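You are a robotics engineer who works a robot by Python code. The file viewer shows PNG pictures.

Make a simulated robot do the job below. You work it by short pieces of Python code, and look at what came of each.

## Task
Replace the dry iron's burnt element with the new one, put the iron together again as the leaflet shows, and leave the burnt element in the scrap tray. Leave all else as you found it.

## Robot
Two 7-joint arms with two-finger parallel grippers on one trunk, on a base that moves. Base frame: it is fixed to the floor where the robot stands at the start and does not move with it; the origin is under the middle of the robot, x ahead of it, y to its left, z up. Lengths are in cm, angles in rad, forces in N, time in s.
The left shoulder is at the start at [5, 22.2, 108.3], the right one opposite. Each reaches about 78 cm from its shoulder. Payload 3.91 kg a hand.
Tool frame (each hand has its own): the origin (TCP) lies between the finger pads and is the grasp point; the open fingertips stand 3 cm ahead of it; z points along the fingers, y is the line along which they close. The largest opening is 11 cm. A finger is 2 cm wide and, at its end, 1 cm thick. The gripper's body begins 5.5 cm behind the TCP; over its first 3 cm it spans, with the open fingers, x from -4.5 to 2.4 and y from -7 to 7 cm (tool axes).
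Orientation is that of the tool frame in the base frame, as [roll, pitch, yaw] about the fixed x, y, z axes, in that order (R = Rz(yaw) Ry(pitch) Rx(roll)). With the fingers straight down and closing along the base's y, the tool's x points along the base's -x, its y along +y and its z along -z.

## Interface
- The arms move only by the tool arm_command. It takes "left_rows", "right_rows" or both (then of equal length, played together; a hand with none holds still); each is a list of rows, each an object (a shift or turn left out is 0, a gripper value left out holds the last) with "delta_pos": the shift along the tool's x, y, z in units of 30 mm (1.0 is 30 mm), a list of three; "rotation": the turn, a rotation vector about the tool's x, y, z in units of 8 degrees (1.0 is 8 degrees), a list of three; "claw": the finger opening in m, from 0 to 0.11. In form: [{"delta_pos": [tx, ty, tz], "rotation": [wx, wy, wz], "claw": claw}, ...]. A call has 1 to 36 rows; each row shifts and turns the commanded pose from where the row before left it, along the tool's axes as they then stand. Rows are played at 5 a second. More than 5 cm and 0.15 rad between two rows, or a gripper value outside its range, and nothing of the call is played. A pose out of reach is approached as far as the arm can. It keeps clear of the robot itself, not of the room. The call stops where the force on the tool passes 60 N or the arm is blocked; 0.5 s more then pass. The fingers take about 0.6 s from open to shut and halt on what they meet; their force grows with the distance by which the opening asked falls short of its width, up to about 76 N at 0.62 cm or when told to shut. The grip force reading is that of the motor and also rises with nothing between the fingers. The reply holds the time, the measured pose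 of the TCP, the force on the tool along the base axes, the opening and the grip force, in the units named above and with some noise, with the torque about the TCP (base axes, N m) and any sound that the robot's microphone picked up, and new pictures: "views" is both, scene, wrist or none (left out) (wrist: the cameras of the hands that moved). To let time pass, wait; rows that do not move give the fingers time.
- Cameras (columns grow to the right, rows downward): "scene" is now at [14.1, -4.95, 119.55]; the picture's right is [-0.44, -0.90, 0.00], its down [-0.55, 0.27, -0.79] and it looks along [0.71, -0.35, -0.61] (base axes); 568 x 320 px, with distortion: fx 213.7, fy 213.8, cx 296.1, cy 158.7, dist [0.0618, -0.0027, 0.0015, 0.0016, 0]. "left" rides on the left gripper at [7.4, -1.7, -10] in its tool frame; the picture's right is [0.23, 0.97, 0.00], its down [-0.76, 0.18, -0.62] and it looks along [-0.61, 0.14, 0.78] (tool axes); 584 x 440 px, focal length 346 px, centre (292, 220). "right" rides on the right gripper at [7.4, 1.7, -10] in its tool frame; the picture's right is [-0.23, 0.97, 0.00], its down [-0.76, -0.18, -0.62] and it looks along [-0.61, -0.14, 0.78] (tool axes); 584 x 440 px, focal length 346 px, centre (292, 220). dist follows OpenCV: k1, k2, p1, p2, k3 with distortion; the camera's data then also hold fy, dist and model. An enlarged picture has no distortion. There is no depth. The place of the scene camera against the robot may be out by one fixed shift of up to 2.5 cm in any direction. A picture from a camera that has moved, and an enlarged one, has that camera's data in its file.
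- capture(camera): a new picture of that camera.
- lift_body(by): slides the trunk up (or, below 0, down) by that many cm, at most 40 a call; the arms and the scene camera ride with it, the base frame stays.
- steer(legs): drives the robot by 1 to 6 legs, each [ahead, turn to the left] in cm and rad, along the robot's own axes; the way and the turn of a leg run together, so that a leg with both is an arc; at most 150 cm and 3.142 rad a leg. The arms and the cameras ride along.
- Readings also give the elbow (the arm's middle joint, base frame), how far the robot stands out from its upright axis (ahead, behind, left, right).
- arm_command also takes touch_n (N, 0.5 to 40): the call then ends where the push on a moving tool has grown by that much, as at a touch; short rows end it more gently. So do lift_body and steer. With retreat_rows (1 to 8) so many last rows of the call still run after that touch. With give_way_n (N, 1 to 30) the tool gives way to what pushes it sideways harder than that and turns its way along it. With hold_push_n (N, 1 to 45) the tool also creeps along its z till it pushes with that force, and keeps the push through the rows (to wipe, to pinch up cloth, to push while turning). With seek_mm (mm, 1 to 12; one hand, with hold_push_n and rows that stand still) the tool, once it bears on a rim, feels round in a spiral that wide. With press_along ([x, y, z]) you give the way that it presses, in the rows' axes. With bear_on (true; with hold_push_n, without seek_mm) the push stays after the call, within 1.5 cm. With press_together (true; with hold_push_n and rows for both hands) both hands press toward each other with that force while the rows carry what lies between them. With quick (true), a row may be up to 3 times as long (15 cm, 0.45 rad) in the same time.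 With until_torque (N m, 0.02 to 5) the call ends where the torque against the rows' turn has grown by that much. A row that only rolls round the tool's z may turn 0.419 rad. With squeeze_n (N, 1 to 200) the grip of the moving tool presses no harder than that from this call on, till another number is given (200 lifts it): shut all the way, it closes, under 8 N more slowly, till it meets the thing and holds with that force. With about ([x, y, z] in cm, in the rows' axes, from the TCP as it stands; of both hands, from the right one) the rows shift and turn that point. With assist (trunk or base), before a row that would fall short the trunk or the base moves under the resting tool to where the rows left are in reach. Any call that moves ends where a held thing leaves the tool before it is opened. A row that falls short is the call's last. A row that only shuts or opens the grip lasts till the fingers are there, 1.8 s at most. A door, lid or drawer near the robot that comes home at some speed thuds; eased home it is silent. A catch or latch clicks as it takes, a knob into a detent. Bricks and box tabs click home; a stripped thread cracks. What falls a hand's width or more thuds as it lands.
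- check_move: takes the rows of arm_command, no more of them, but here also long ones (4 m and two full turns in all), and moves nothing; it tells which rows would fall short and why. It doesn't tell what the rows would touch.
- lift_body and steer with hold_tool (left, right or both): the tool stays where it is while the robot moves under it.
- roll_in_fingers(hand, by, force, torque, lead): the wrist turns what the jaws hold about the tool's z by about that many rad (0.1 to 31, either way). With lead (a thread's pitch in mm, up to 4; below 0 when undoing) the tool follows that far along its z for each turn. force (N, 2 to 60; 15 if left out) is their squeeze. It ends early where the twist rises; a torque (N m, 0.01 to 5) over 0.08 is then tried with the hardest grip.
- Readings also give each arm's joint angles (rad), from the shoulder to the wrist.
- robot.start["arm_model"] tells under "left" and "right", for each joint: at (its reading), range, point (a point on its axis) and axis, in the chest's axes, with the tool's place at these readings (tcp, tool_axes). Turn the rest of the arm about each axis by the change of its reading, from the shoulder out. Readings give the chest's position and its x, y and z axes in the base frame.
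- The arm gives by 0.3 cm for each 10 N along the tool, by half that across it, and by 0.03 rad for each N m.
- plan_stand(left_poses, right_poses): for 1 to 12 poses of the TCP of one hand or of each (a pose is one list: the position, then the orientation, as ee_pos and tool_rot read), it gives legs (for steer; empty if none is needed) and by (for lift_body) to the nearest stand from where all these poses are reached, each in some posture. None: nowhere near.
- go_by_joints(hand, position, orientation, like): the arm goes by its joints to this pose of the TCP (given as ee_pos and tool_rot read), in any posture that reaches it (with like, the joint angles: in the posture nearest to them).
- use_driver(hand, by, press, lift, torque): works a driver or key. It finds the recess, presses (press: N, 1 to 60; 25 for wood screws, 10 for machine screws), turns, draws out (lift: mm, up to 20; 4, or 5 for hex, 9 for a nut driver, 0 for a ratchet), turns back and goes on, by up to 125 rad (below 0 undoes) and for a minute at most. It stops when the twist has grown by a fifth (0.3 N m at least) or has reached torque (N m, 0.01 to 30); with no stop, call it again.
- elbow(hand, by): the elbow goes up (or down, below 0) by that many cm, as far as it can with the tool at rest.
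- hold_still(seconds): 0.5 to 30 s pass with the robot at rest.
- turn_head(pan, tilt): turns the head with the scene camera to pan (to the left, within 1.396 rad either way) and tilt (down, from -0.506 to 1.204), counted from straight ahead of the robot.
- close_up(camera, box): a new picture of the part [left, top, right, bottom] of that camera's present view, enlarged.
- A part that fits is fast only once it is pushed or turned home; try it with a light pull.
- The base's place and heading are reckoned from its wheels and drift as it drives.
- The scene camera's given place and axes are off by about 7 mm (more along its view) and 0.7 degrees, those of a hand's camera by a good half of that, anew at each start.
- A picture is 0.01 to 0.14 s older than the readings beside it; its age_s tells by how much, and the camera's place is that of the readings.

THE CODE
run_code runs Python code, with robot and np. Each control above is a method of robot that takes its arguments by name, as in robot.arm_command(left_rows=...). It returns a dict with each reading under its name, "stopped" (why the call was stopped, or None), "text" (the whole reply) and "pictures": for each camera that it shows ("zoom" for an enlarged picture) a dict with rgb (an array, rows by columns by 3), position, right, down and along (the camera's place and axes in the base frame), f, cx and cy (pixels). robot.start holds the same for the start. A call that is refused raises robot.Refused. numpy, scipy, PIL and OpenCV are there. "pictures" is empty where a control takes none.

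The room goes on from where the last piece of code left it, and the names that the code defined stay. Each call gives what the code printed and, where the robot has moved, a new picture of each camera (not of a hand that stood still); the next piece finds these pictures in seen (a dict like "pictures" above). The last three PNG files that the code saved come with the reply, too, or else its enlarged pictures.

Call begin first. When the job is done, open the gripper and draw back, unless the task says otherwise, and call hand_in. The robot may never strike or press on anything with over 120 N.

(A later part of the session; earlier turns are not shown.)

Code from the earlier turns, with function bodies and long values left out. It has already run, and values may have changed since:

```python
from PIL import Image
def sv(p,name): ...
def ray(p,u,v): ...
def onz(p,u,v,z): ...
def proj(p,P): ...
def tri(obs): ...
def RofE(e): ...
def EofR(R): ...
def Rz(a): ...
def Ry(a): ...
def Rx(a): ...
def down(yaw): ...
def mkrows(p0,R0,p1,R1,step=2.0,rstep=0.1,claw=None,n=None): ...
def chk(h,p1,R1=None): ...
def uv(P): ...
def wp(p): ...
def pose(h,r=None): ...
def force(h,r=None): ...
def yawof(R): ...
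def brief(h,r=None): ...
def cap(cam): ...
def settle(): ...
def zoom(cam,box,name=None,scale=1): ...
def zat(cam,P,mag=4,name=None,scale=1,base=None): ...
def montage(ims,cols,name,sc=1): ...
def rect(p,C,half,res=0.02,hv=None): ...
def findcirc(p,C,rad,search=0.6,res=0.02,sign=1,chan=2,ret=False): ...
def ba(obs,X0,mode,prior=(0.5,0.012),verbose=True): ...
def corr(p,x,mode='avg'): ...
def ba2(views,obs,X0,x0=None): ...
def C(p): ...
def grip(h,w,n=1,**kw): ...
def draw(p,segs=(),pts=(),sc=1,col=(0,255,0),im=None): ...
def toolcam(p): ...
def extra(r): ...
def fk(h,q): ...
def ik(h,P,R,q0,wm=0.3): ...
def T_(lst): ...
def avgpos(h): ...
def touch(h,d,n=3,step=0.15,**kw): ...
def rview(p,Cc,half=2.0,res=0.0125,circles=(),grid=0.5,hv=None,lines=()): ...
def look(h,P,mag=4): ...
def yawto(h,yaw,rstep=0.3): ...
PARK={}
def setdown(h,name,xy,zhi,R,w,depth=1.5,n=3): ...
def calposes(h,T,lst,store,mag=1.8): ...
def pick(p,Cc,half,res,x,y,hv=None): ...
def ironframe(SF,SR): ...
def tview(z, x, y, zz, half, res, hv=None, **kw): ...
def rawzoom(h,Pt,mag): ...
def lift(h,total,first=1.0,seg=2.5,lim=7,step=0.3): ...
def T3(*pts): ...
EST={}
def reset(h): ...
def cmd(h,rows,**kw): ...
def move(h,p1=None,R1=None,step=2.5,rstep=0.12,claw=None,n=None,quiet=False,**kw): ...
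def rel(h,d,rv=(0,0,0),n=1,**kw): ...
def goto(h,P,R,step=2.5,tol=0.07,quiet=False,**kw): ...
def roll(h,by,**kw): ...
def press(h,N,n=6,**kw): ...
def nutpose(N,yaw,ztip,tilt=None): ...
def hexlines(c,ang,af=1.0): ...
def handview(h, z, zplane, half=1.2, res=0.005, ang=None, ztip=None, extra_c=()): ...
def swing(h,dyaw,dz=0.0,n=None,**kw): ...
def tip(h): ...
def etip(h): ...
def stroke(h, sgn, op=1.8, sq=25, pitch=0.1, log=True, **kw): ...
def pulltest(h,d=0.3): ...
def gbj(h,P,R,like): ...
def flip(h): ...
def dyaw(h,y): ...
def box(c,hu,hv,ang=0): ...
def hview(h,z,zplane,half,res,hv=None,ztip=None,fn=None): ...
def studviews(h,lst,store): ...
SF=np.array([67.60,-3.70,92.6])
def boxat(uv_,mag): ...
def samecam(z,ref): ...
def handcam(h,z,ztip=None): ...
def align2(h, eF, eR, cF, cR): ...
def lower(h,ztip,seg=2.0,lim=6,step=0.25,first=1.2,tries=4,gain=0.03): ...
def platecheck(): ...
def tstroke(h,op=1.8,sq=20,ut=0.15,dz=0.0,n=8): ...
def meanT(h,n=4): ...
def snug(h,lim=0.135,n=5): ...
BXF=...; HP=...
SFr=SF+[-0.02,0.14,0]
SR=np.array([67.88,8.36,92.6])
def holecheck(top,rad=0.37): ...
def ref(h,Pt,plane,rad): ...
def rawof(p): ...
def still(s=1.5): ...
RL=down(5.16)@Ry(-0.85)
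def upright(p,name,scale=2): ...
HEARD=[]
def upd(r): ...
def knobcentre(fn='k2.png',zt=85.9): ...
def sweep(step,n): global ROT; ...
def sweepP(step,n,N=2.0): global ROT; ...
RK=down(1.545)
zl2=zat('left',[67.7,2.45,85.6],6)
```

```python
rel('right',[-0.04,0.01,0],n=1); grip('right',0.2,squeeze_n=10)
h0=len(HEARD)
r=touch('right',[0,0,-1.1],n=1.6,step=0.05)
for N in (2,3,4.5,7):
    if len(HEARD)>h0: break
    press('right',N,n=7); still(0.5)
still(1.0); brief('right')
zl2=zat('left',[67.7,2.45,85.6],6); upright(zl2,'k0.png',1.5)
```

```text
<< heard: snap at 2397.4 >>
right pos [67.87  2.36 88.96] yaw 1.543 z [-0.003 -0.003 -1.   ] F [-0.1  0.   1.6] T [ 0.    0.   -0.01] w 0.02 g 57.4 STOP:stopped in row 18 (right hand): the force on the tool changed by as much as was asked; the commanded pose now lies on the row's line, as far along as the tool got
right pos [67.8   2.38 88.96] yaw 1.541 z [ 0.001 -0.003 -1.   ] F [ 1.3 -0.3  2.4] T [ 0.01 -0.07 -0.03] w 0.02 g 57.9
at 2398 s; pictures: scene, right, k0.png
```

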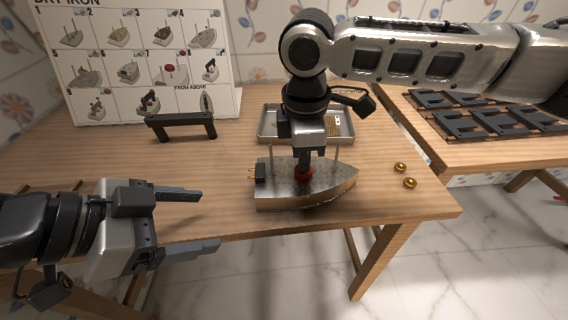

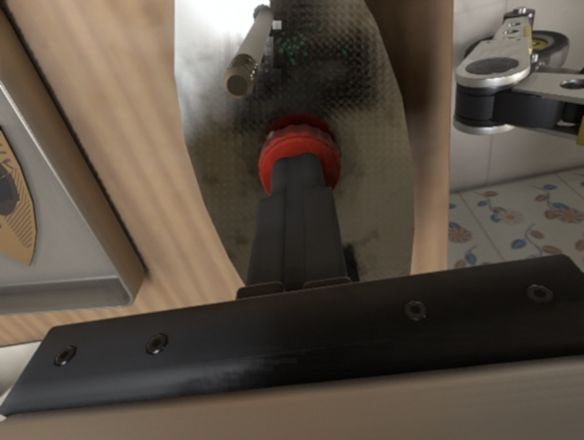

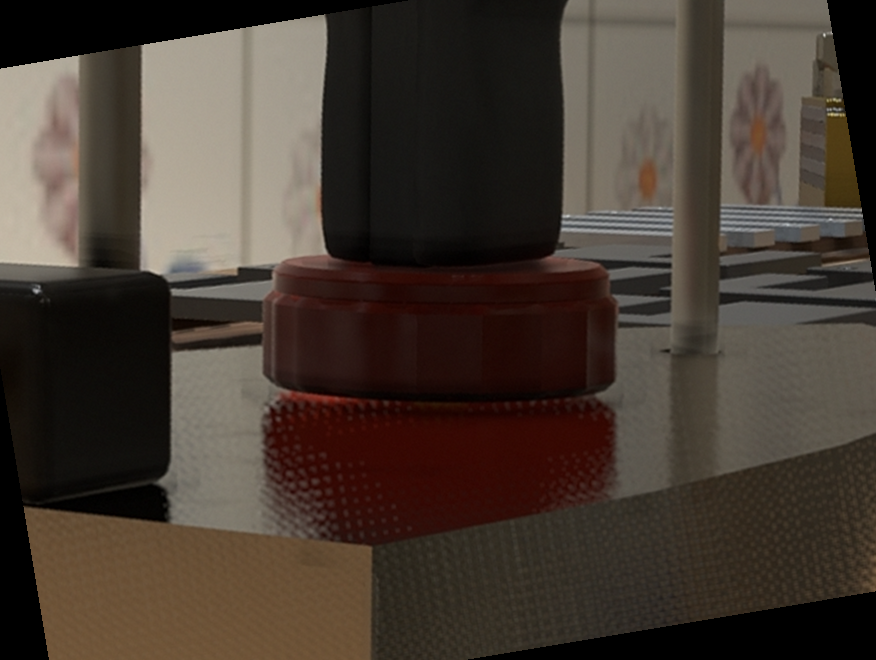

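```python
rel('right',[0,0,1.0],n=4); grip('right',1.0); reset('right')
goto('right',[67.8,2.45,100],RK,step=1.5); grip('right',3.8)
zl2=zat('left',[67.7,2.45,85.6],6); upright(zl2,'k0.png',1.5)
print(HEARD); print(PARK.keys()); print(PARK.get('handle')); print(HP, BXF, SFr, SF, SR)
```

```text
right pos [67.84  2.38 99.88] yaw 1.542 z [-0.002 -0.003 -1.   ] F [-0.7  0.2  0.8] T [-0.04  0.02  0.01] w 1.01 g 0.1 
[(2292.5, 'heard: pop'), (2344.7, 'heard: snap'), (2397.4, 'heard: snap')]
dict_keys(['capF', 'capR', 'handle', 'knob', 'cover', 'thermo', 'hexF', 'hexR', 'plate'])
(array([86.94 , 29.989, 87.78 ]), array([[ 0.002, -1.   , -0.003],
       [-1.   , -0.002,  0.002],
       [-0.002,  0.003, -1.   ]]), 'left', 2.56)
[array([-0.025,  5.728,  0.   ]), array([-0.071, -0.531,  0.   ])] [np.float64(407.758859621353), np.float64(13.282444612836507), np.float64(505.09219295468637), np.float64(86.61577794616983)] [67.58 -3.56 92.6 ] [67.6 -3.7 92.6] [67.88  8.36 92.6 ]
at 2403 s; pictures: scene, right, k0.png
```

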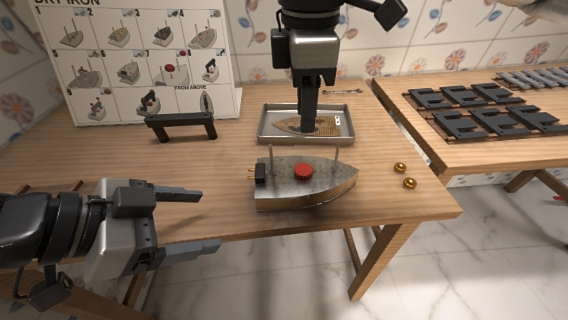

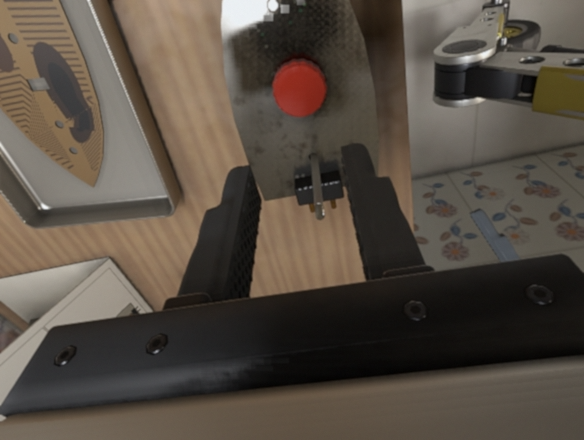

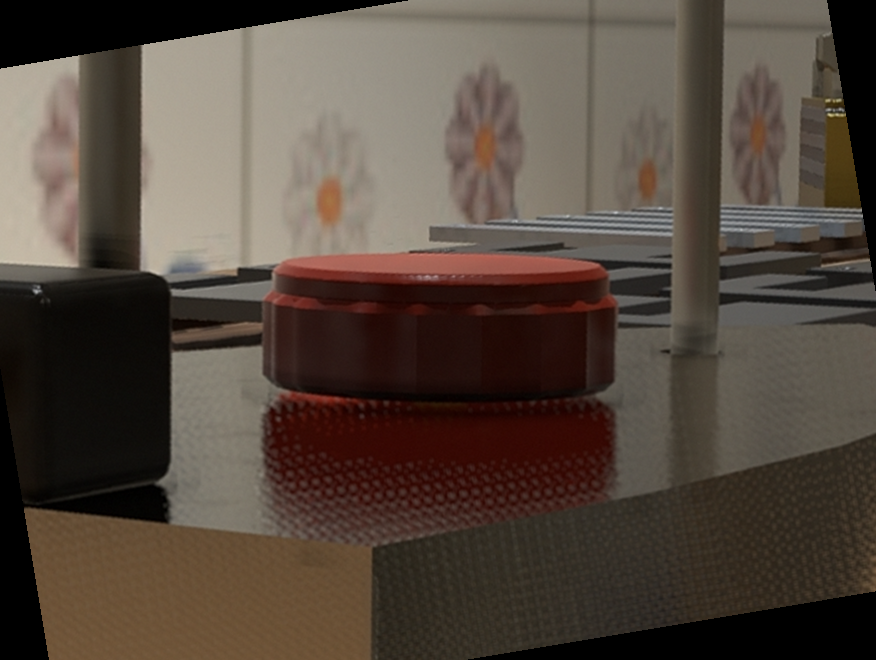

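```python
reset('left')
goto('left',[59,24,96],RL,step=1.5)
R4=down(4.712)
print(chk('left',[68,30,101],R4))
goto('left',[68,30,101],R4,step=2.0); grip('left',4.6)
print(chk('left',[86.9,30,98],R4))
goto('left',[86.9,30,99],R4,step=2.0,touch_n=8)
RS=down(1.2)@Ry(-0.85)
print(chk('right',[61,-15,101],RS)); print(np.array([61,-15,93.5])+RS@np.array([7.4,1.7,-10]))
```

```text
left pos [59.14 23.98 95.95] yaw -1.131 z [ 0.325 -0.677 -0.661] F [-0.4 -0.1  0.2] T [0.04 0.01 0.05] w 9.02 g 0.1 
every row is in reach
left pos [ 67.98  30.1  101.03] yaw -1.565 z [ 0.001 -0.004 -1.   ] F [-0.4 -0.3  0.7] T [0.03 0.01 0.02] w 9.02 g 0.0 
every row is in reach
left pos [86.9  30.13 99.1 ] yaw -1.565 z [ 0.003 -0.004 -1.   ] F [ 0.1  0.6 -0.2] T [ 0.02 -0.04  0.02] w 4.58 g 0.1 
every row is in reach
[ 54.924 -25.938  94.54 ]
at 2419 s; pictures: scene, left
```

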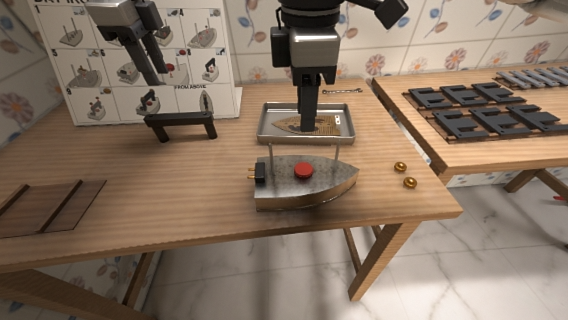

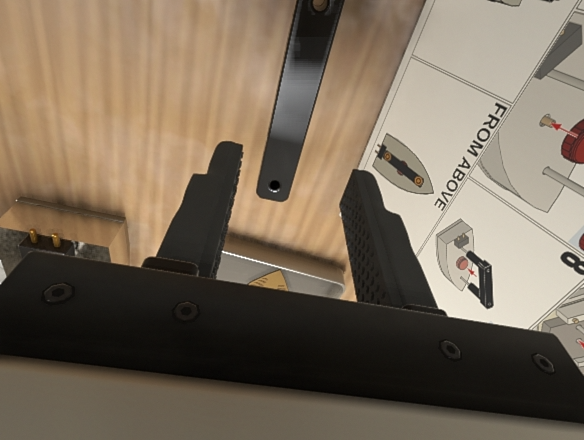

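```python
goto('left',[86.9,30,95.5],R4,step=1.5,touch_n=6)
b=cap('left'); b['tp'],b['tR']=pose('left')
a,q,c=hview('left',b,87.08,3.0,0.02,hv=9,fn=lambda c,ang:([(c+[0,6,0],0.4),(c+[0,-6,0],0.4),(c,0.1)],[box(c,1.28,7.3)]))
Image.fromarray(a).save('k1.png'); print(c)
reset('right')
goto('right',[63,-12,104],down(1.3),step=2.0)
goto('right',[61,-15,101],RS,step=2.0,touch_n=8); grip('right',9)
print(chk('right',[61,-15,92.5],RS))
```

```text
left pos [86.99 30.18 95.43] yaw -1.567 z [ 0.001 -0.004 -1.   ] F [0.6 0.2 0.3] T [ 0.03 -0.02 -0.04] w 4.58 g 0.0 
[86.996 30.172 87.08 ]
right pos [ 63.06 -11.93 104.18] yaw 1.302 z [ 0.003  0.001 -1.   ] F [-1.4 -1.1 -0.2] T [ 0.02 -0.04 -0.02] w 3.81 g 0.0 
right pos [ 61.05 -15.15 100.8 ] yaw 1.198 z [ 0.274  0.701 -0.658] F [-0.6 -0.2 -0.3] T [-0.01  0.02  0.02] w 3.81 g 0.0 
every row is in reach
at 2428 s; pictures: scene, right, left, k1.png
```

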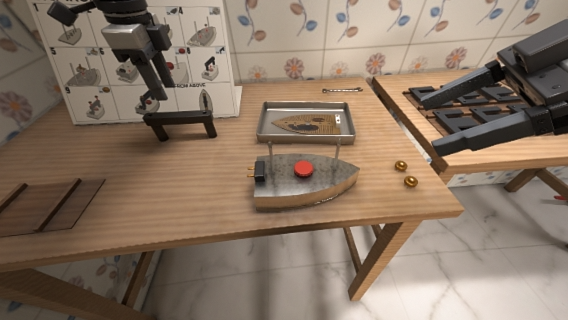

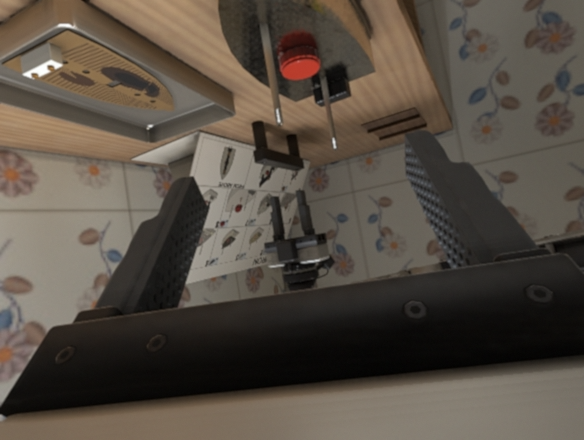

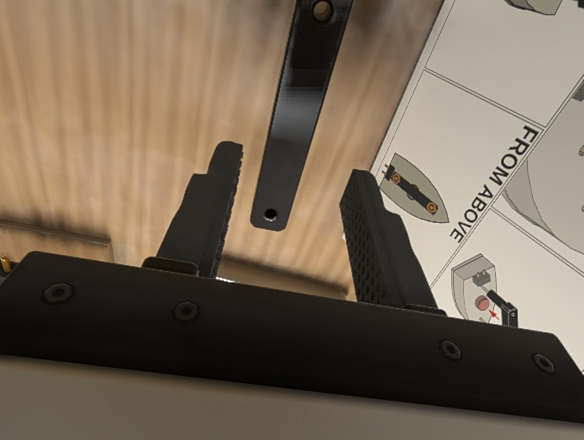

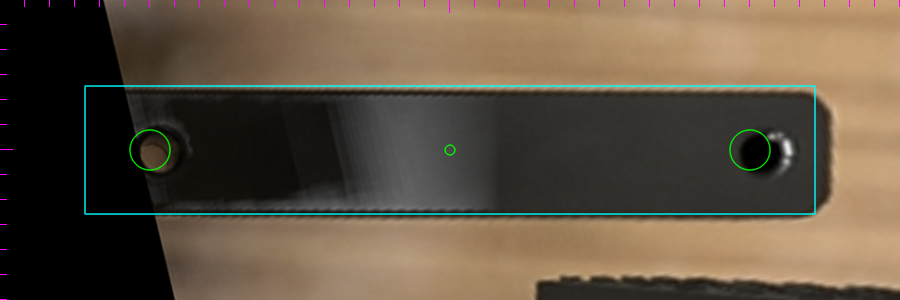

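```python
rel('left',[-0.06,-0.25,0],n=2)
r=rel('left',[0,0,-(EST['left']['p'][2]-87.75)],n=12,touch_n=5); brief('left')
grip('left',3.0); grip('left',0,squeeze_n=35); still(0.8); brief('left')
ok=lift('left',3,first=0.8,seg=2.2); still(1); brief('left')
goto('right',[61,-15,92.5],RS,step=1.5,touch_n=8)
zoom('scene',[120,60,260,165],'k0.png',1.5)
```

```text
left pos [86.96 29.8  87.73] yaw -1.565 z [ 0.001 -0.004 -1.   ] F [ 0.2  1.4 -0.5] T [ 0.03  0.01 -0.06] w 4.58 g 0.0 
left pos [86.96 29.79 87.73] yaw -1.565 z [ 0.001 -0.004 -1.   ] F [-0.1  0.2  0.1] T [ 0.01 -0.    0.04] w 2.54 g 29.8 
left pos [86.92 29.87 88.49] yaw -1.565 z [ 0.001 -0.004 -1.   ] F [-0.   0.5 -1.2] T [ 0.02  0.02 -0.03] w 2.54 g 30.3 
left pos [86.89 29.95 90.67] yaw -1.565 z [ 0.001 -0.004 -1.   ] F [ 0.3 -0.2 -1.1] T [ 0.02 -0.01 -0.01] w 2.54 g 30.4 
left pos [86.91 29.94 90.66] yaw -1.565 z [ 0.001 -0.004 -1.   ] F [ 0.2  0.2 -1.4] T [ 0.03 -0.02  0.04] w 2.54 g 29.8 
right pos [ 61.14 -14.98  92.3 ] yaw 1.197 z [ 0.27   0.7   -0.661] F [-0.8 -0.6  0.7] T [0.   0.04 0.02] w 9.0 g 0.0
at 2443 s; pictures: scene, right, left, k0.png
```

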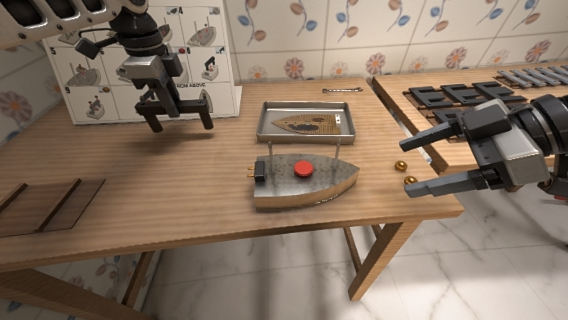

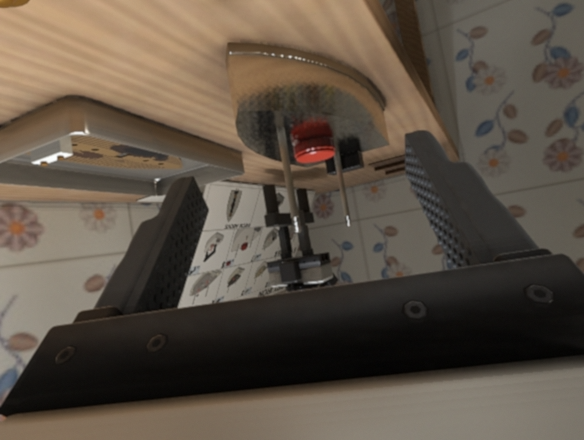

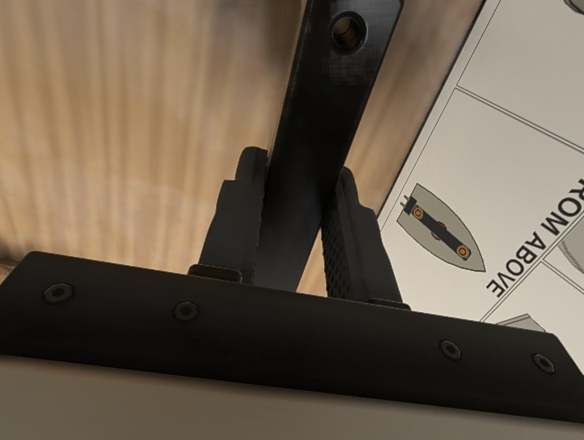

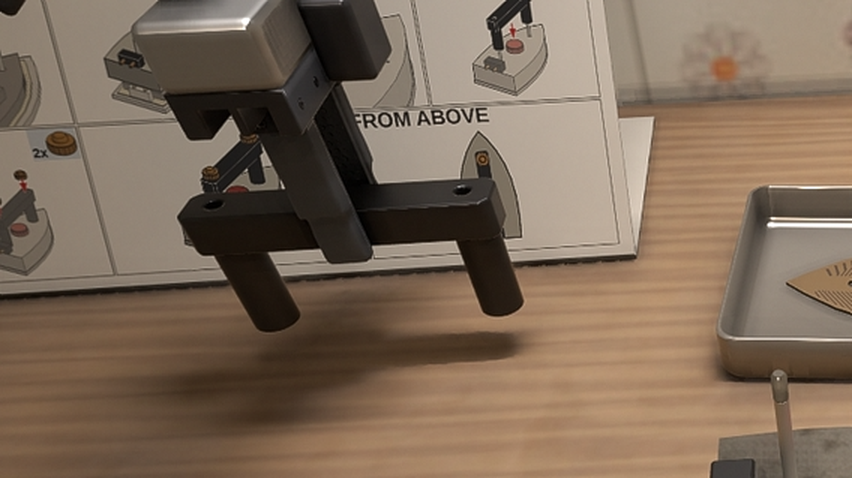

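```python
RA=down(1.546+np.pi)
goto('left',[86.9,29.9,102.5],R4,step=1.5)
goto('left',[70,12,102.5],RA,step=1.8,touch_n=8)
goto('left',[67.73,2.38,102.5],RA,step=1.2,touch_n=8)
goto('left',[67.73,2.38,100.8],RA,step=0.4,touch_n=4)
def sideR(P,mag=6,scale=1):
    z=zat('right',P,mag,base=C(cap('right'))); return np.asarray(upright(z,'tmp.png',scale))
def legs(zz=92.8):
    a=sideR([67.58,-3.6,zz]); b=sideR([67.88,8.36,zz]); Image.fromarray(np.hstack([b,a])).save('k0.png')
    bs=C(cap('scene')); c=zat('scene',[67.88,8.36,zz],12,base=bs); d=zat('scene',[67.58,-3.6,zz],12,base=bs)
    Image.fromarray(np.hstack([np.asarray(c['rgb']),np.asarray(d['rgb'])]).astype(np.uint8)).save('k1.png')
    import os; os.remove('tmp.png')
legs()
```

```text
left pos [ 86.87  29.85 102.68] yaw -1.575 z [ 0.001  0.005 -1.   ] F [-0.3 -0.6 -2.3] T [-0.02  0.01 -0.03] w 2.54 g 30.9 
left pos [ 70.07  12.   102.46] yaw -1.592 z [ 0.002  0.004 -1.   ] F [ 0.6  0.2 -1.5] T [ 0.01  0.   -0.01] w 2.54 g 30.4 
left pos [ 67.82   2.58 102.53] yaw -1.600 z [ 0.002  0.004 -1.   ] F [ 0.3  0.6 -1.1] T [-0.01  0.    0.02] w 2.54 g 29.8 
left pos [ 67.73   2.58 100.75] yaw -1.600 z [ 0.002  0.004 -1.   ] F [-0.3  0.9 -1.5] T [-0.02  0.01  0.01] w 2.54 g 30.4
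at 2461 s; pictures: scene, left, k0.png, k1.png
```

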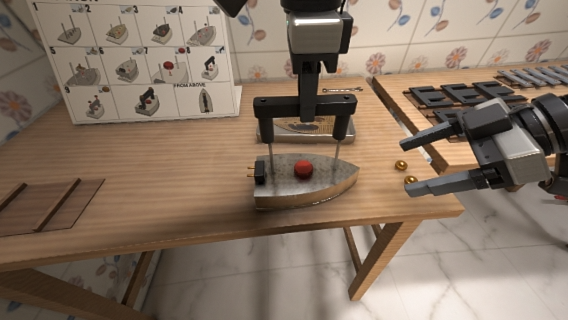

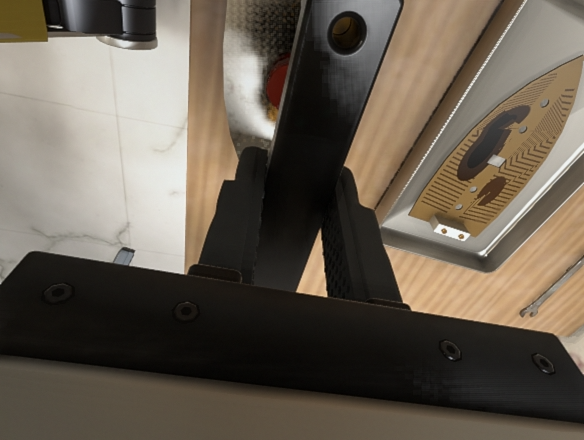

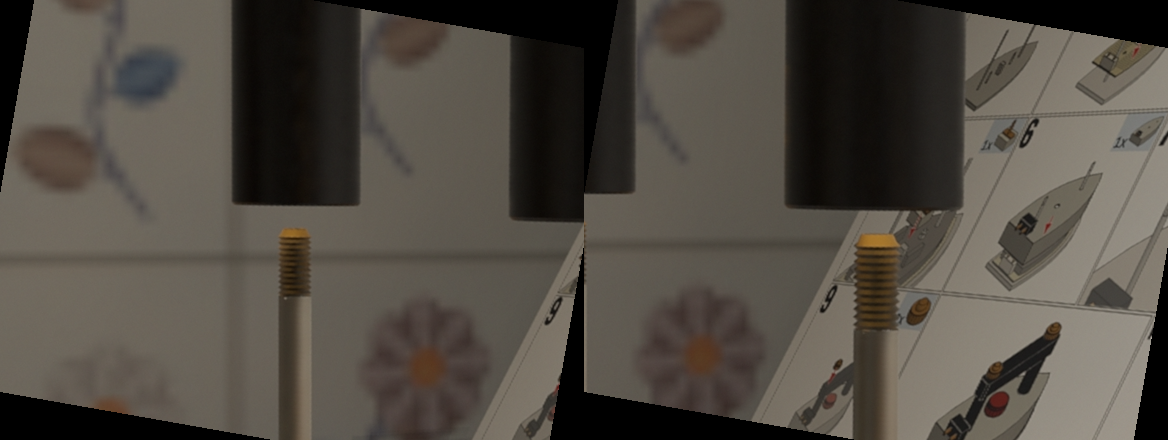

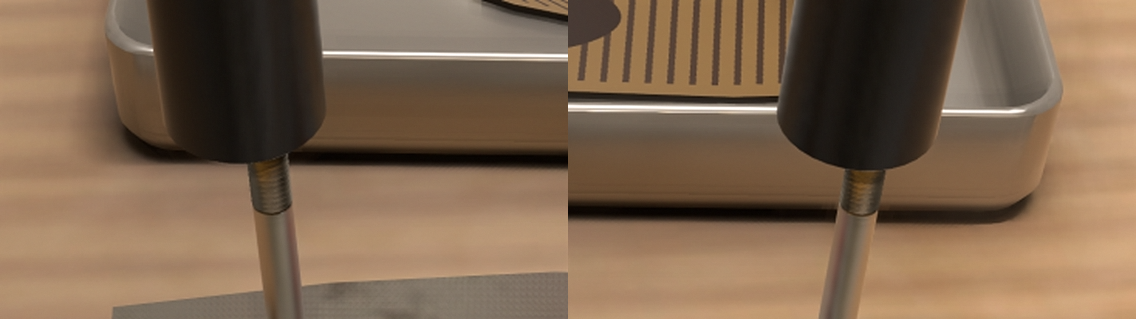

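```python
rel('left',[-0.12,-0.28,-0.2],n=3,touch_n=4); still(0.5); brief('left'); legs(92.6)
```

```text
left pos [ 67.62   2.09 100.56] yaw -1.600 z [-0.     0.004 -1.   ] F [ 0.1  0.2 -1.5] T [-0.   -0.02  0.03] w 2.54 g 30.2
at 2462 s; pictures: scene, k0.png, k1.png
```

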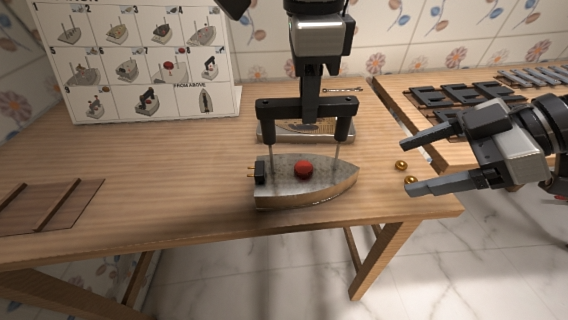

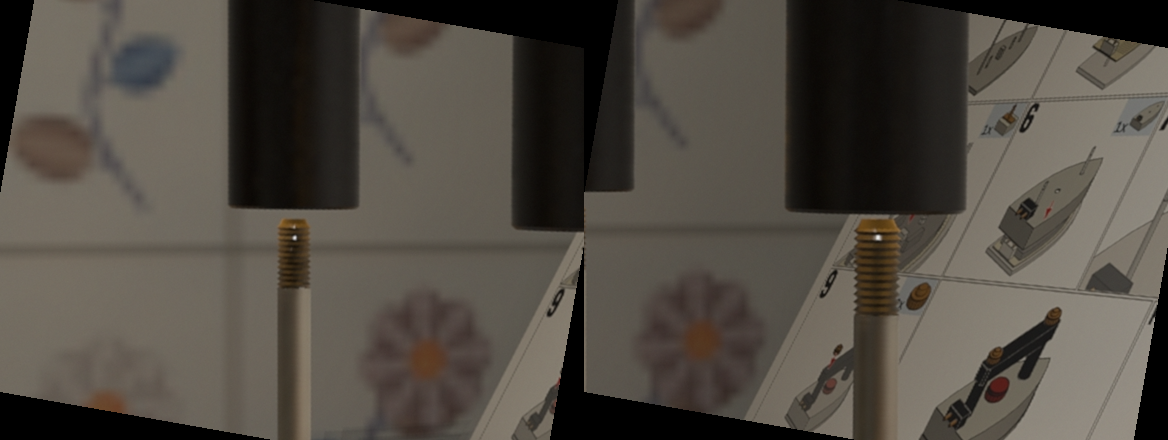

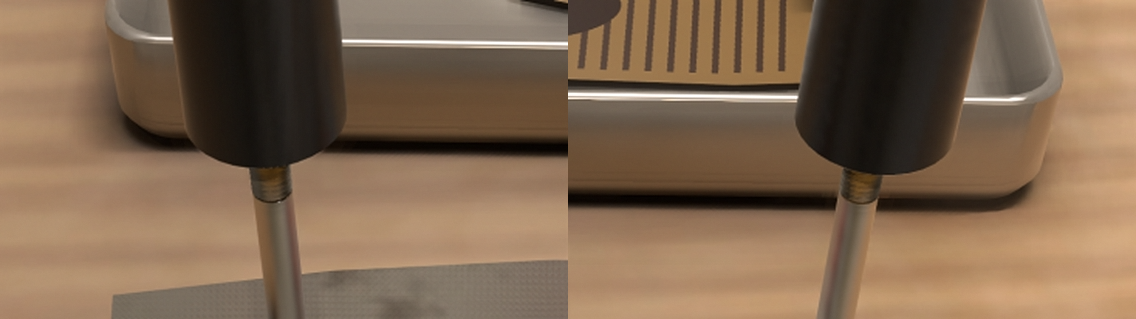

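```python
ok=lower('left',94.0,seg=1.5,lim=4,step=0.2,first=0.8,tries=2); print(ok)
zoom('scene',[240,85,375,215],'k0.png',1.5)
```

```text
left pos [67.74  2.06 99.88] yaw -1.600 z [-0.     0.004 -1.   ] F [ 0.2  0.7 -2.7] T [ 0.   -0.01  0.  ] w 2.54 g 30.4 
left pos [67.82  2.19 98.24] yaw -1.600 z [ 0.002  0.004 -1.   ] F [ 0.8  0.  -2.4] T [0.   0.02 0.  ] w 2.54 g 30.1 
left pos [67.78  2.1  96.89] yaw -1.600 z [ 0.002  0.004 -1.   ] F [ 0.   0.4 -2. ] T [ 0.03 -0.01  0.  ] w 2.54 g 30.2 
True
at 2469 s; pictures: scene, left, k0.png
```

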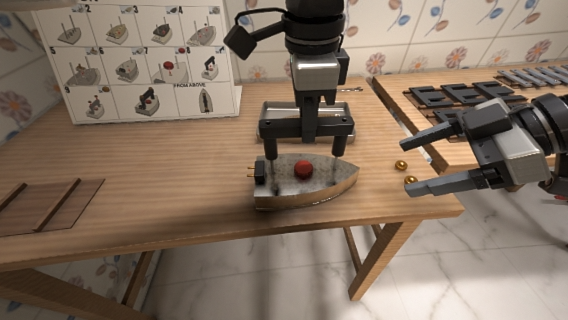

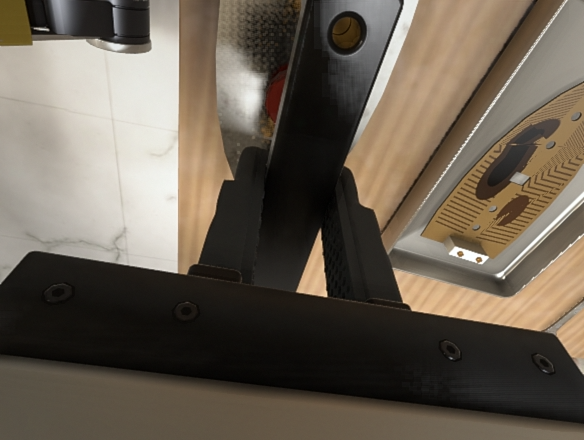

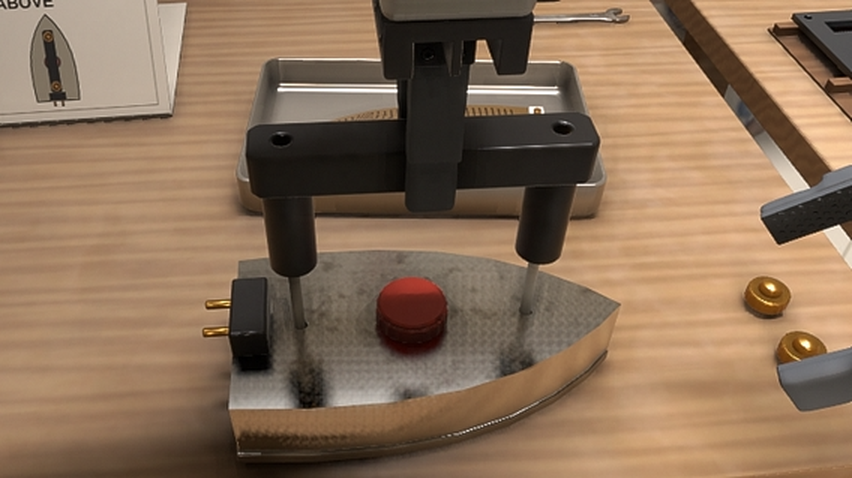

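```python
ok=lower('left',89.8,seg=1.5,lim=4,step=0.2,first=1.2,tries=2); print(ok)
if ok:
    r=touch('left',[0,0,-0.9],n=4,step=0.08); still(0.8); brief('left')
zoom('scene',[240,85,375,215],'k0.png',1.5)
z=zat('right',[67.7,2.4,88.5],2.2,base=C(cap('right'))); upright(z,'k1.png',1.5)
```

```text
left pos [67.65  2.06 95.73] yaw -1.600 z [ 0.002  0.004 -1.   ] F [ 1.1  0.5 -2.1] T [ 0.04 -0.02  0.05] w 2.54 g 30.0 
left pos [67.65  2.08 94.21] yaw -1.600 z [ 0.002  0.004 -1.   ] F [-0.3  0.8 -2.2] T [ 0.    0.02 -0.01] w 2.54 g 30.0 
left pos [67.56  2.19 92.67] yaw -1.600 z [ 0.002  0.004 -1.   ] F [-0.3  0.3 -1.9] T [-0.01 -0.04  0.01] w 2.54 g 30.0 
True
left pos [67.57  2.25 92.3 ] yaw -1.600 z [-0.002 -0.003 -1.   ] F [-0.6  0.5  0.6] T [-0.06  0.03  0.02] w 2.54 g 29.8 STOP:stopped in row 10 (left hand): the force on the tool changed by as much as was asked; the commanded pose now lies on the row's line, as far along as the tool got
left pos [67.57  2.25 92.3 ] yaw -1.600 z [-0.002 -0.001 -1.   ] F [0.1 0.3 0. ] T [-0.08 -0.03  0.02] w 2.54 g 30.3
at 2479 s; pictures: scene, left, k0.png, k1.png
```

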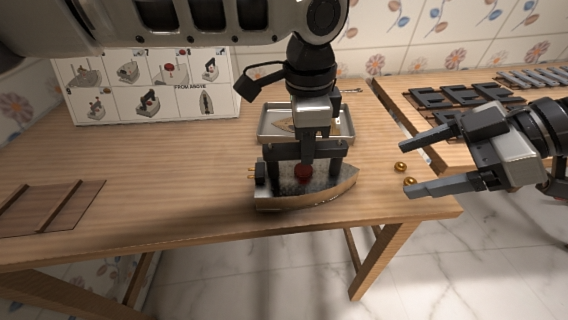

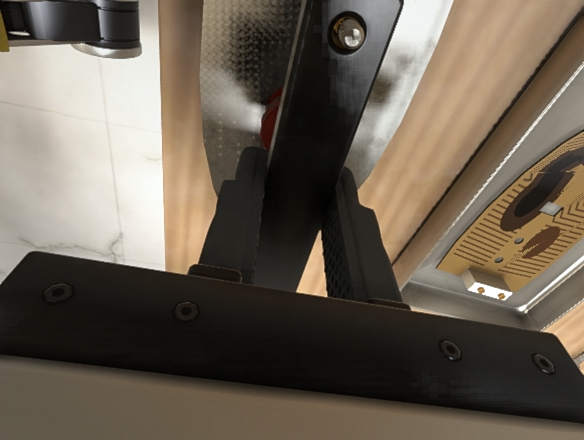

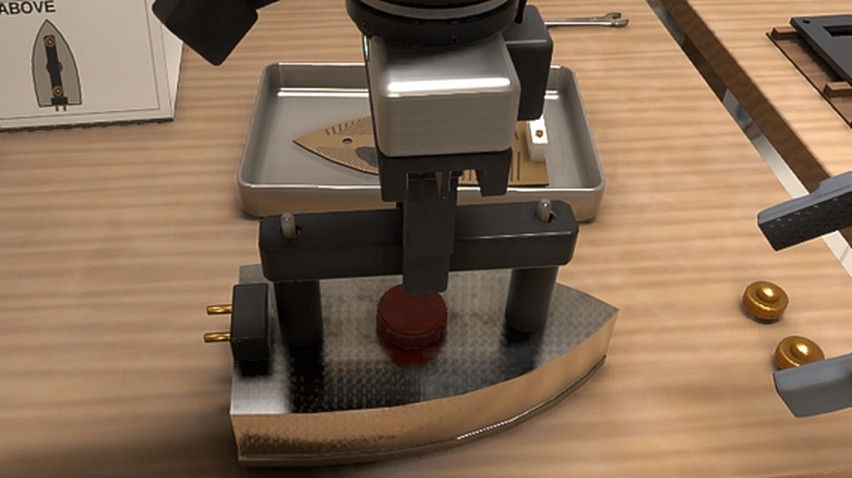

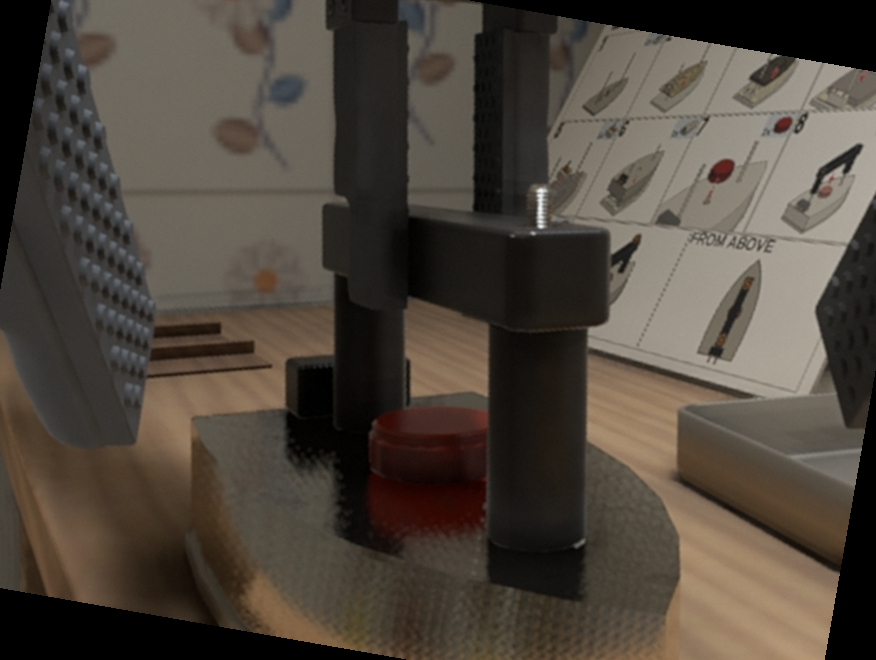

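```python
grip('left',4.6); still(0.5); reset('left'); brief('left')
goto('left',[67.6,2.25,101],RA,step=1.5,touch_n=6)
goto('left',[64,24,102],R4,step=2.0)
goto('left',[58.5,23,98],RL,step=2.0); grip('left',9)
goto('left',[58.5,21,92.3],RL,step=1.2,touch_n=6)
reset('right')
goto('right',[61,-16,101],RS,step=1.5)
goto('right',[66,-19.9,99],down(1.2),step=2.0); grip('right',3.8)
yawto('right',0.0); R0=down(0.0)
print(PARK['capF'],PARK['capR'])
goto('right',[PARK['capF'][0][0],PARK['capF'][0][1],86],R0,step=1.5,touch_n=6)
zr=rawzoom('right',[0,0,3+1.9],4)
a,q,c=hview('right',zr,81.15,2.0,0.01,fn=lambda c,ang:([(c,1.2),(c,0.1)],[]))
Image.fromarray(a).save('k2.png'); print(c)
```

```text
left pos [67.57  2.21 92.3 ] yaw -1.599 z [ 0.002  0.008 -1.   ] F [-0.2 -0.2 -0. ] T [-0.04  0.01 -0.01] w 4.63 g 0.1 
left pos [ 67.74   2.3  101.07] yaw -1.591 z [ 0.001 -0.002 -1.   ] F [ 0.6  0.1 -1. ] T [0.   0.02 0.02] w 4.63 g 0.1 
left pos [ 64.07  23.94 101.96] yaw -1.572 z [-0.005 -0.005 -1.   ] F [-0.6 -0.5  0.6] T [ 0.02 -0.04  0.  ] w 4.63 g 0.0 
left pos [58.42 22.85 97.97] yaw -1.116 z [ 0.33  -0.68  -0.655] F [0.6 0.7 0.3] T [ 0.    0.01 -0.04] w 4.63 g 0.0 
left pos [58.57 20.94 92.48] yaw -1.116 z [ 0.328 -0.681 -0.655] F [-1.  -0.5 -0.8] T [0.   0.01 0.  ] w 9.06 g 0.1 
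right pos [ 60.87 -16.02 100.95] yaw 1.198 z [ 0.271  0.701 -0.66 ] F [ 0.2 -0.6 -0.6] T [ 0.01 -0.   -0.04] w 9.0 g 0.0 
right pos [ 65.98 -19.91  98.98] yaw 1.199 z [-0.004 -0.001 -1.   ] F [-0.2  0.   0.4] T [-0.03  0.03  0.  ] w 9.0 g 0.1 
(array([ 66.2  , -19.919,  83.241]), array([[-1.   ,  0.   , -0.001],
       [ 0.   ,  1.   ,  0.   ],
       [ 0.001,  0.   , -1.   ]]), 'right', 2.37) (array([ 70.534, -19.869,  83.259]), array([[-1.   , -0.001,  0.004],
       [-0.001,  1.   ,  0.001],
       [-0.004,  0.001, -1.   ]]), 'right', 2.38)
right pos [ 66.21 -19.97  85.94] yaw 0.001 z [-0.002 -0.003 -1.   ] F [0.9 0.5 0.2] T [-0.02  0.04 -0.01] w 3.8 g 0.1 
[ 66.202 -19.973  81.15 ]
at 2509 s; pictures: scene, right, left, k2.png
```

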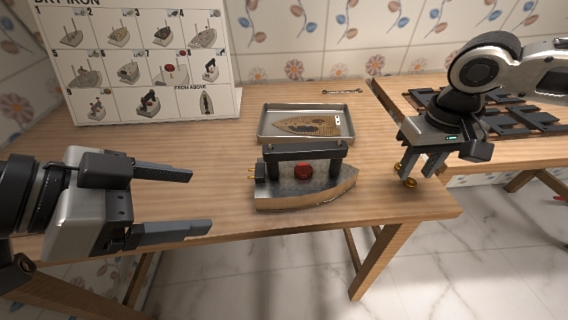

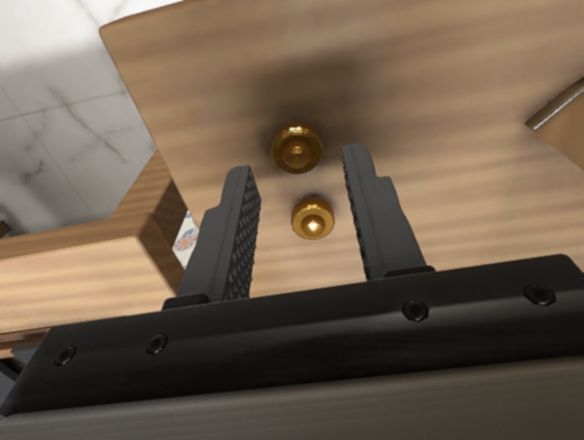

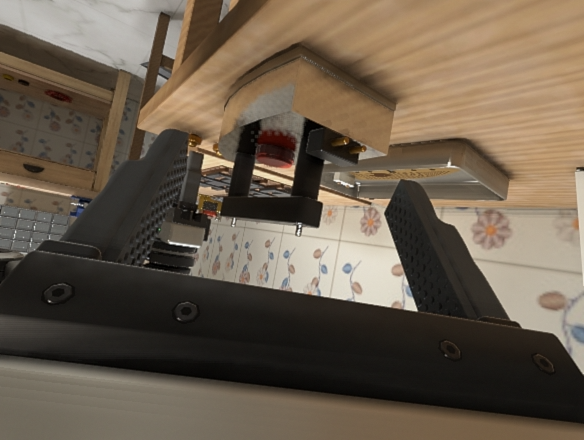

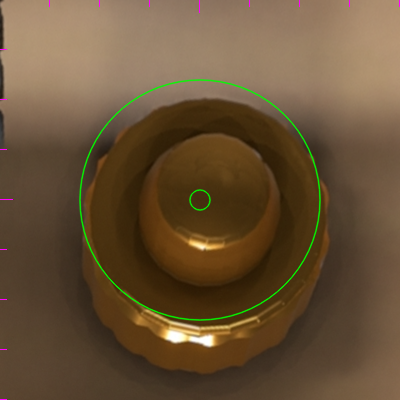

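```python
rel('right',[-0.13,-0.06,0],n=2)
r=rel('right',[0,0,-(EST['right']['p'][2]-83.28)],n=9,touch_n=4); brief('right')
grip('right',2.8); grip('right',0,squeeze_n=20); still(0.8); brief('right')
zl=zat('left',[66.1,-20,81],6); upright(zl,'k0.png',1)
ok=lift('right',2.0,first=0.8)
def nutinhand(fn='k2.png',top=0.85):
    zr=rawzoom('right',[0,0,3-top],4)
    a,q,c=hview('right',zr,zr['tp'][2]-3+top,2.0,0.01,fn=lambda c,ang:([(c,1.14),(c,0.1)],[]))
    Image.fromarray(a).save(fn)
nutinhand()
```

```text
right pos [ 66.   -20.08  83.38] yaw 0.001 z [-0.002 -0.003 -1.   ] F [-0.8 -0.9 -0.1] T [ 0.02 -0.02  0.02] w 3.8 g 0.1 
right pos [ 65.98 -20.07  83.37] yaw 0.001 z [-0.002 -0.003 -1.   ] F [-0.2 -0.1 -0.2] T [0.   0.01 0.02] w 2.37 g 17.2 
right pos [ 65.91 -19.95  84.31] yaw 0.001 z [-0.002 -0.003 -1.   ] F [ 0.3 -0.8  0.2] T [ 0.03 -0.01 -0.03] w 2.37 g 17.5 
right pos [ 65.89 -20.    85.41] yaw 0.001 z [-0.001 -0.003 -1.   ] F [ 0.4 -0.9  0.1] T [-0.   -0.01 -0.01] w 2.37 g 18.0
at 2516 s; pictures: scene, right, k0.png, k2.png
```

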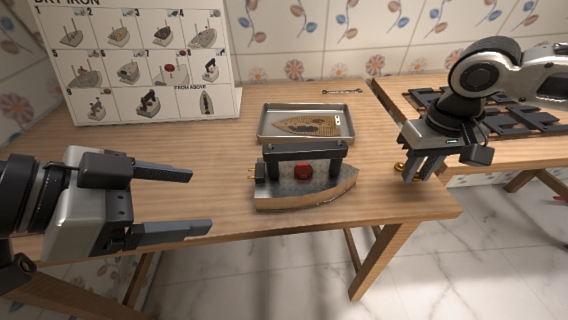

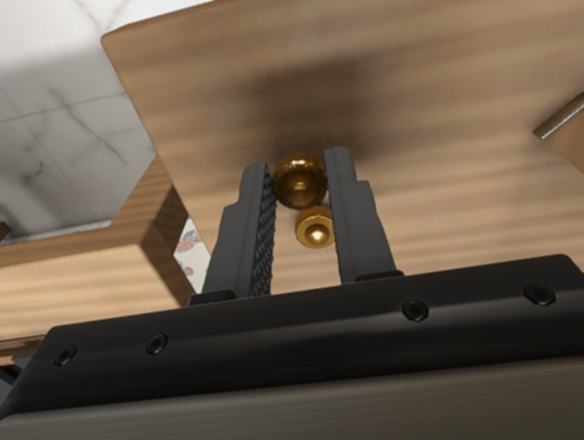

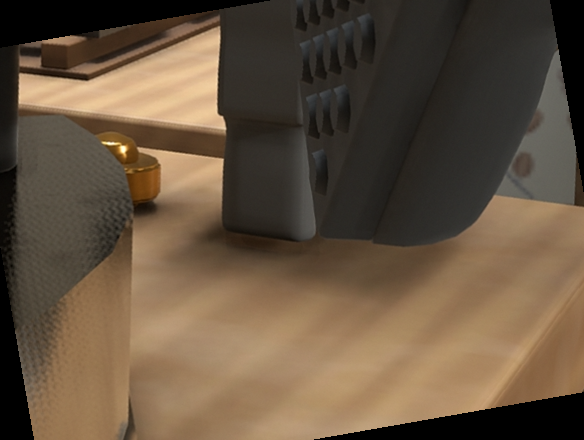

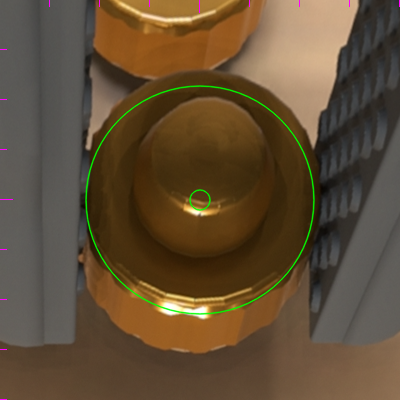

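```python
rel('right',[0,0,-1.7],n=4,touch_n=4); r=touch('right',[0,0,-0.6],n=2.5,step=0.06)
grip('right',3.2); rel('right',[0.13,0,0.02],n=2); still(0.5)
nutinhand('k1.png',0.92)
grip('right',0,squeeze_n=20); still(0.8); brief('right')
ok=lift('right',2.0,first=0.8)
nutinhand('k2.png',0.92)
```

```text
right pos [ 65.89 -19.94  83.24] yaw 0.001 z [-0.002 -0.003 -1.   ] F [-0.5 -0.6  0.7] T [0.   0.   0.01] w 2.37 g 17.7 STOP:stopped in row 10 (right hand): the force on the tool changed by as much as was asked; the commanded pose now lies on the row's line, as far along as the tool got
right pos [ 65.86 -19.94  83.29] yaw 0.002 z [ 0.005 -0.005 -1.   ] F [0.  0.2 0.4] T [-0.04 -0.01 -0.03] w 2.36 g 20.0 
right pos [ 66.06 -19.9   84.18] yaw 0.002 z [ 0.005 -0.005 -1.   ] F [ 0.6  0.4 -0.1] T [ 0.02 -0.    0.02] w 2.36 g 20.1 
right pos [ 66.05 -20.01  85.35] yaw 0.002 z [ 0.005 -0.005 -1.   ] F [ 0.5 -0.2  0.2] T [-0.01  0.    0.  ] w 2.36 g 20.2
at 2526 s; pictures: scene, k1.png, k2.png
```

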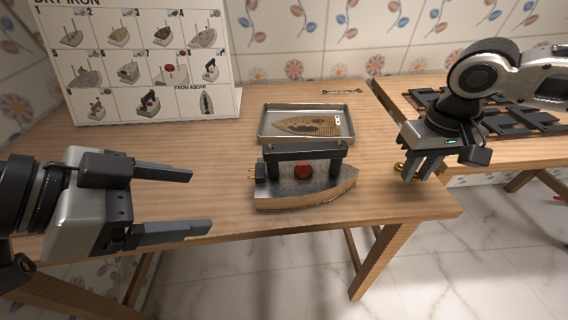

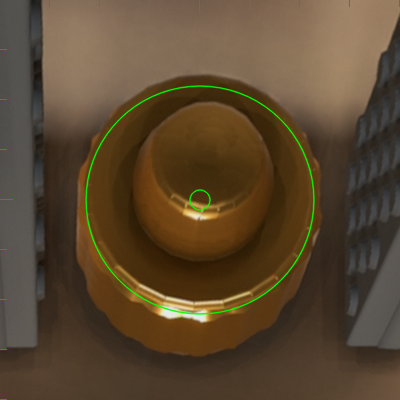

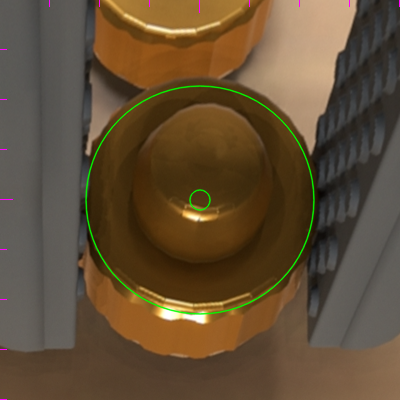

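```python
goto('right',[66.1,-19.9,99],R0,step=1.5)
yawto('right',2.08); RN=down(2.08)
goto('right',[67.62,-3.68,99],RN,step=1.5,touch_n=8)
goto('right',[67.62,-3.68,96.2],RN,step=0.5,touch_n=3)
def nutview(S,zz=92.8):
    a=np.asarray(upright(zat('left',[S[0],S[1],zz],6,base=C(cap('left'))),'k0.png',1.5))
    c=zat('scene',[S[0],S[1],zz],14,base=C(cap('scene')))
    Image.fromarray(np.asarray(c['rgb']).astype(np.uint8)).resize((852,480),Image.LANCZOS).save('k1.png')
nutview([67.58,-3.6])
```

```text
right pos [ 66.03 -20.18  98.94] yaw 0.003 z [-0.004  0.007 -1.   ] F [-0.8 -0.7  1.1] T [-0.03 -0.    0.04] w 2.36 g 19.9 
right pos [67.8  -3.81 99.2 ] yaw 2.074 z [-0.001  0.004 -1.   ] F [-0.4 -0.5 -0.9] T [ 0.04 -0.03 -0.01] w 2.36 g 20.0 
right pos [67.7  -3.75 96.21] yaw 2.084 z [-0.     0.003 -1.   ] F [-0.7  0.7 -0.8] T [ 0.02  0.07 -0.02] w 2.36 g 20.2
at 2539 s; pictures: scene, right, k0.png, k1.png
```

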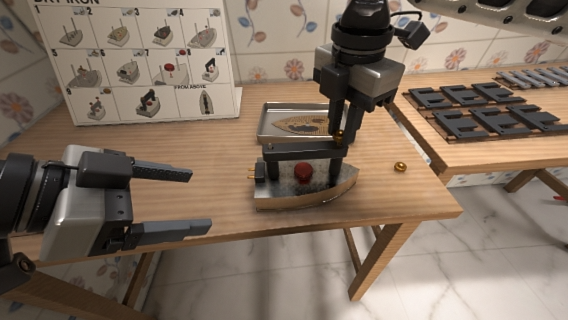

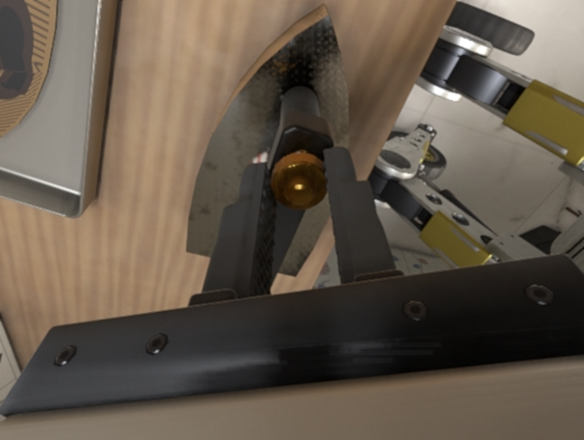

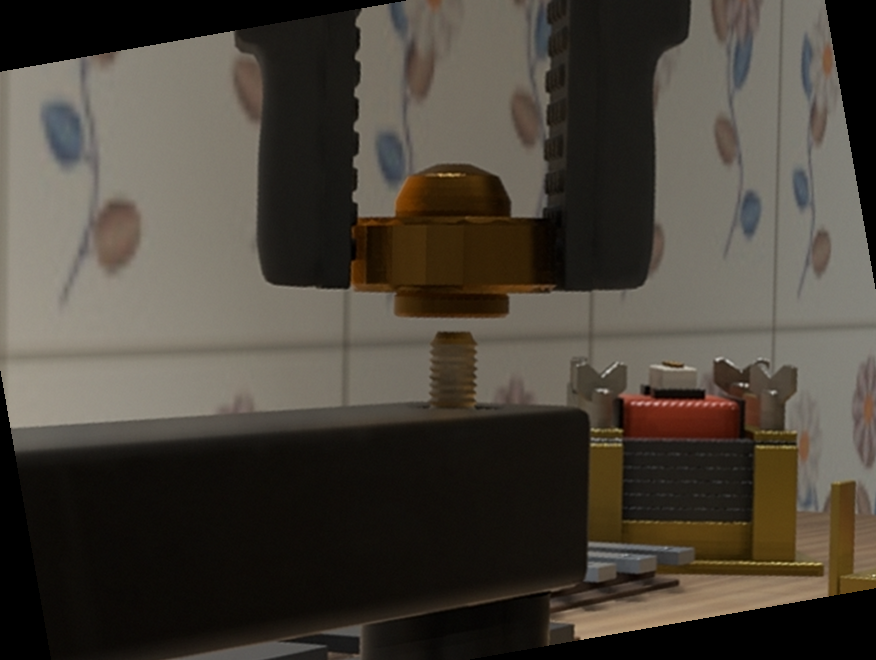

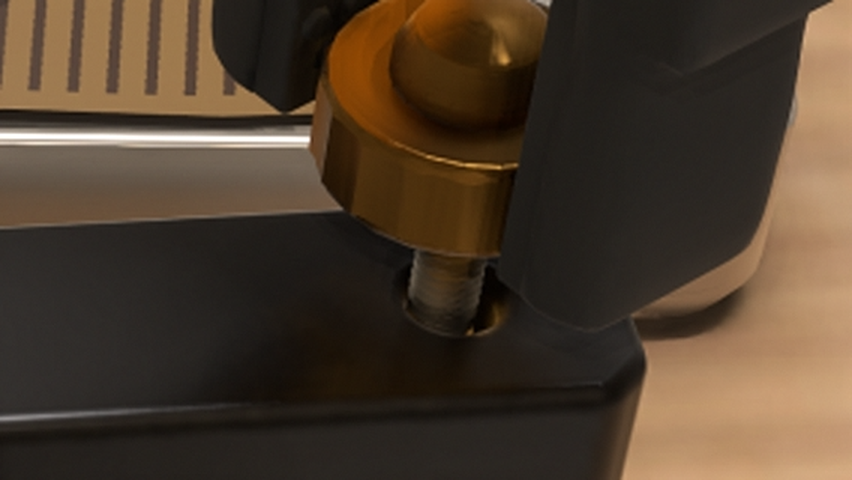

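```python
rel('right',[0,-0.07,-0.1],n=2); 
r=touch('right',[0,0,-1.0],n=2.5,step=0.05); still(0.8); brief('right')
nutview([67.58,-3.6],92.6)
```

```text
right pos [67.6  -3.8  95.54] yaw 2.082 z [-0.     0.003 -1.   ] F [-0.7 -0.4  0. ] T [-0.04  0.03  0.01] w 2.36 g 18.8 STOP:stopped in row 14 (right hand): the force on the tool changed by as much as was asked; the commanded pose now lies on the row's line, as far along as the tool got
right pos [67.6  -3.8  95.54] yaw 2.082 z [-0.     0.003 -1.   ] F [-0.3  0.   0.1] T [-0.04  0.07 -0.01] w 2.36 g 18.6
at 2544 s; pictures: scene, right, k0.png, k1.png
```

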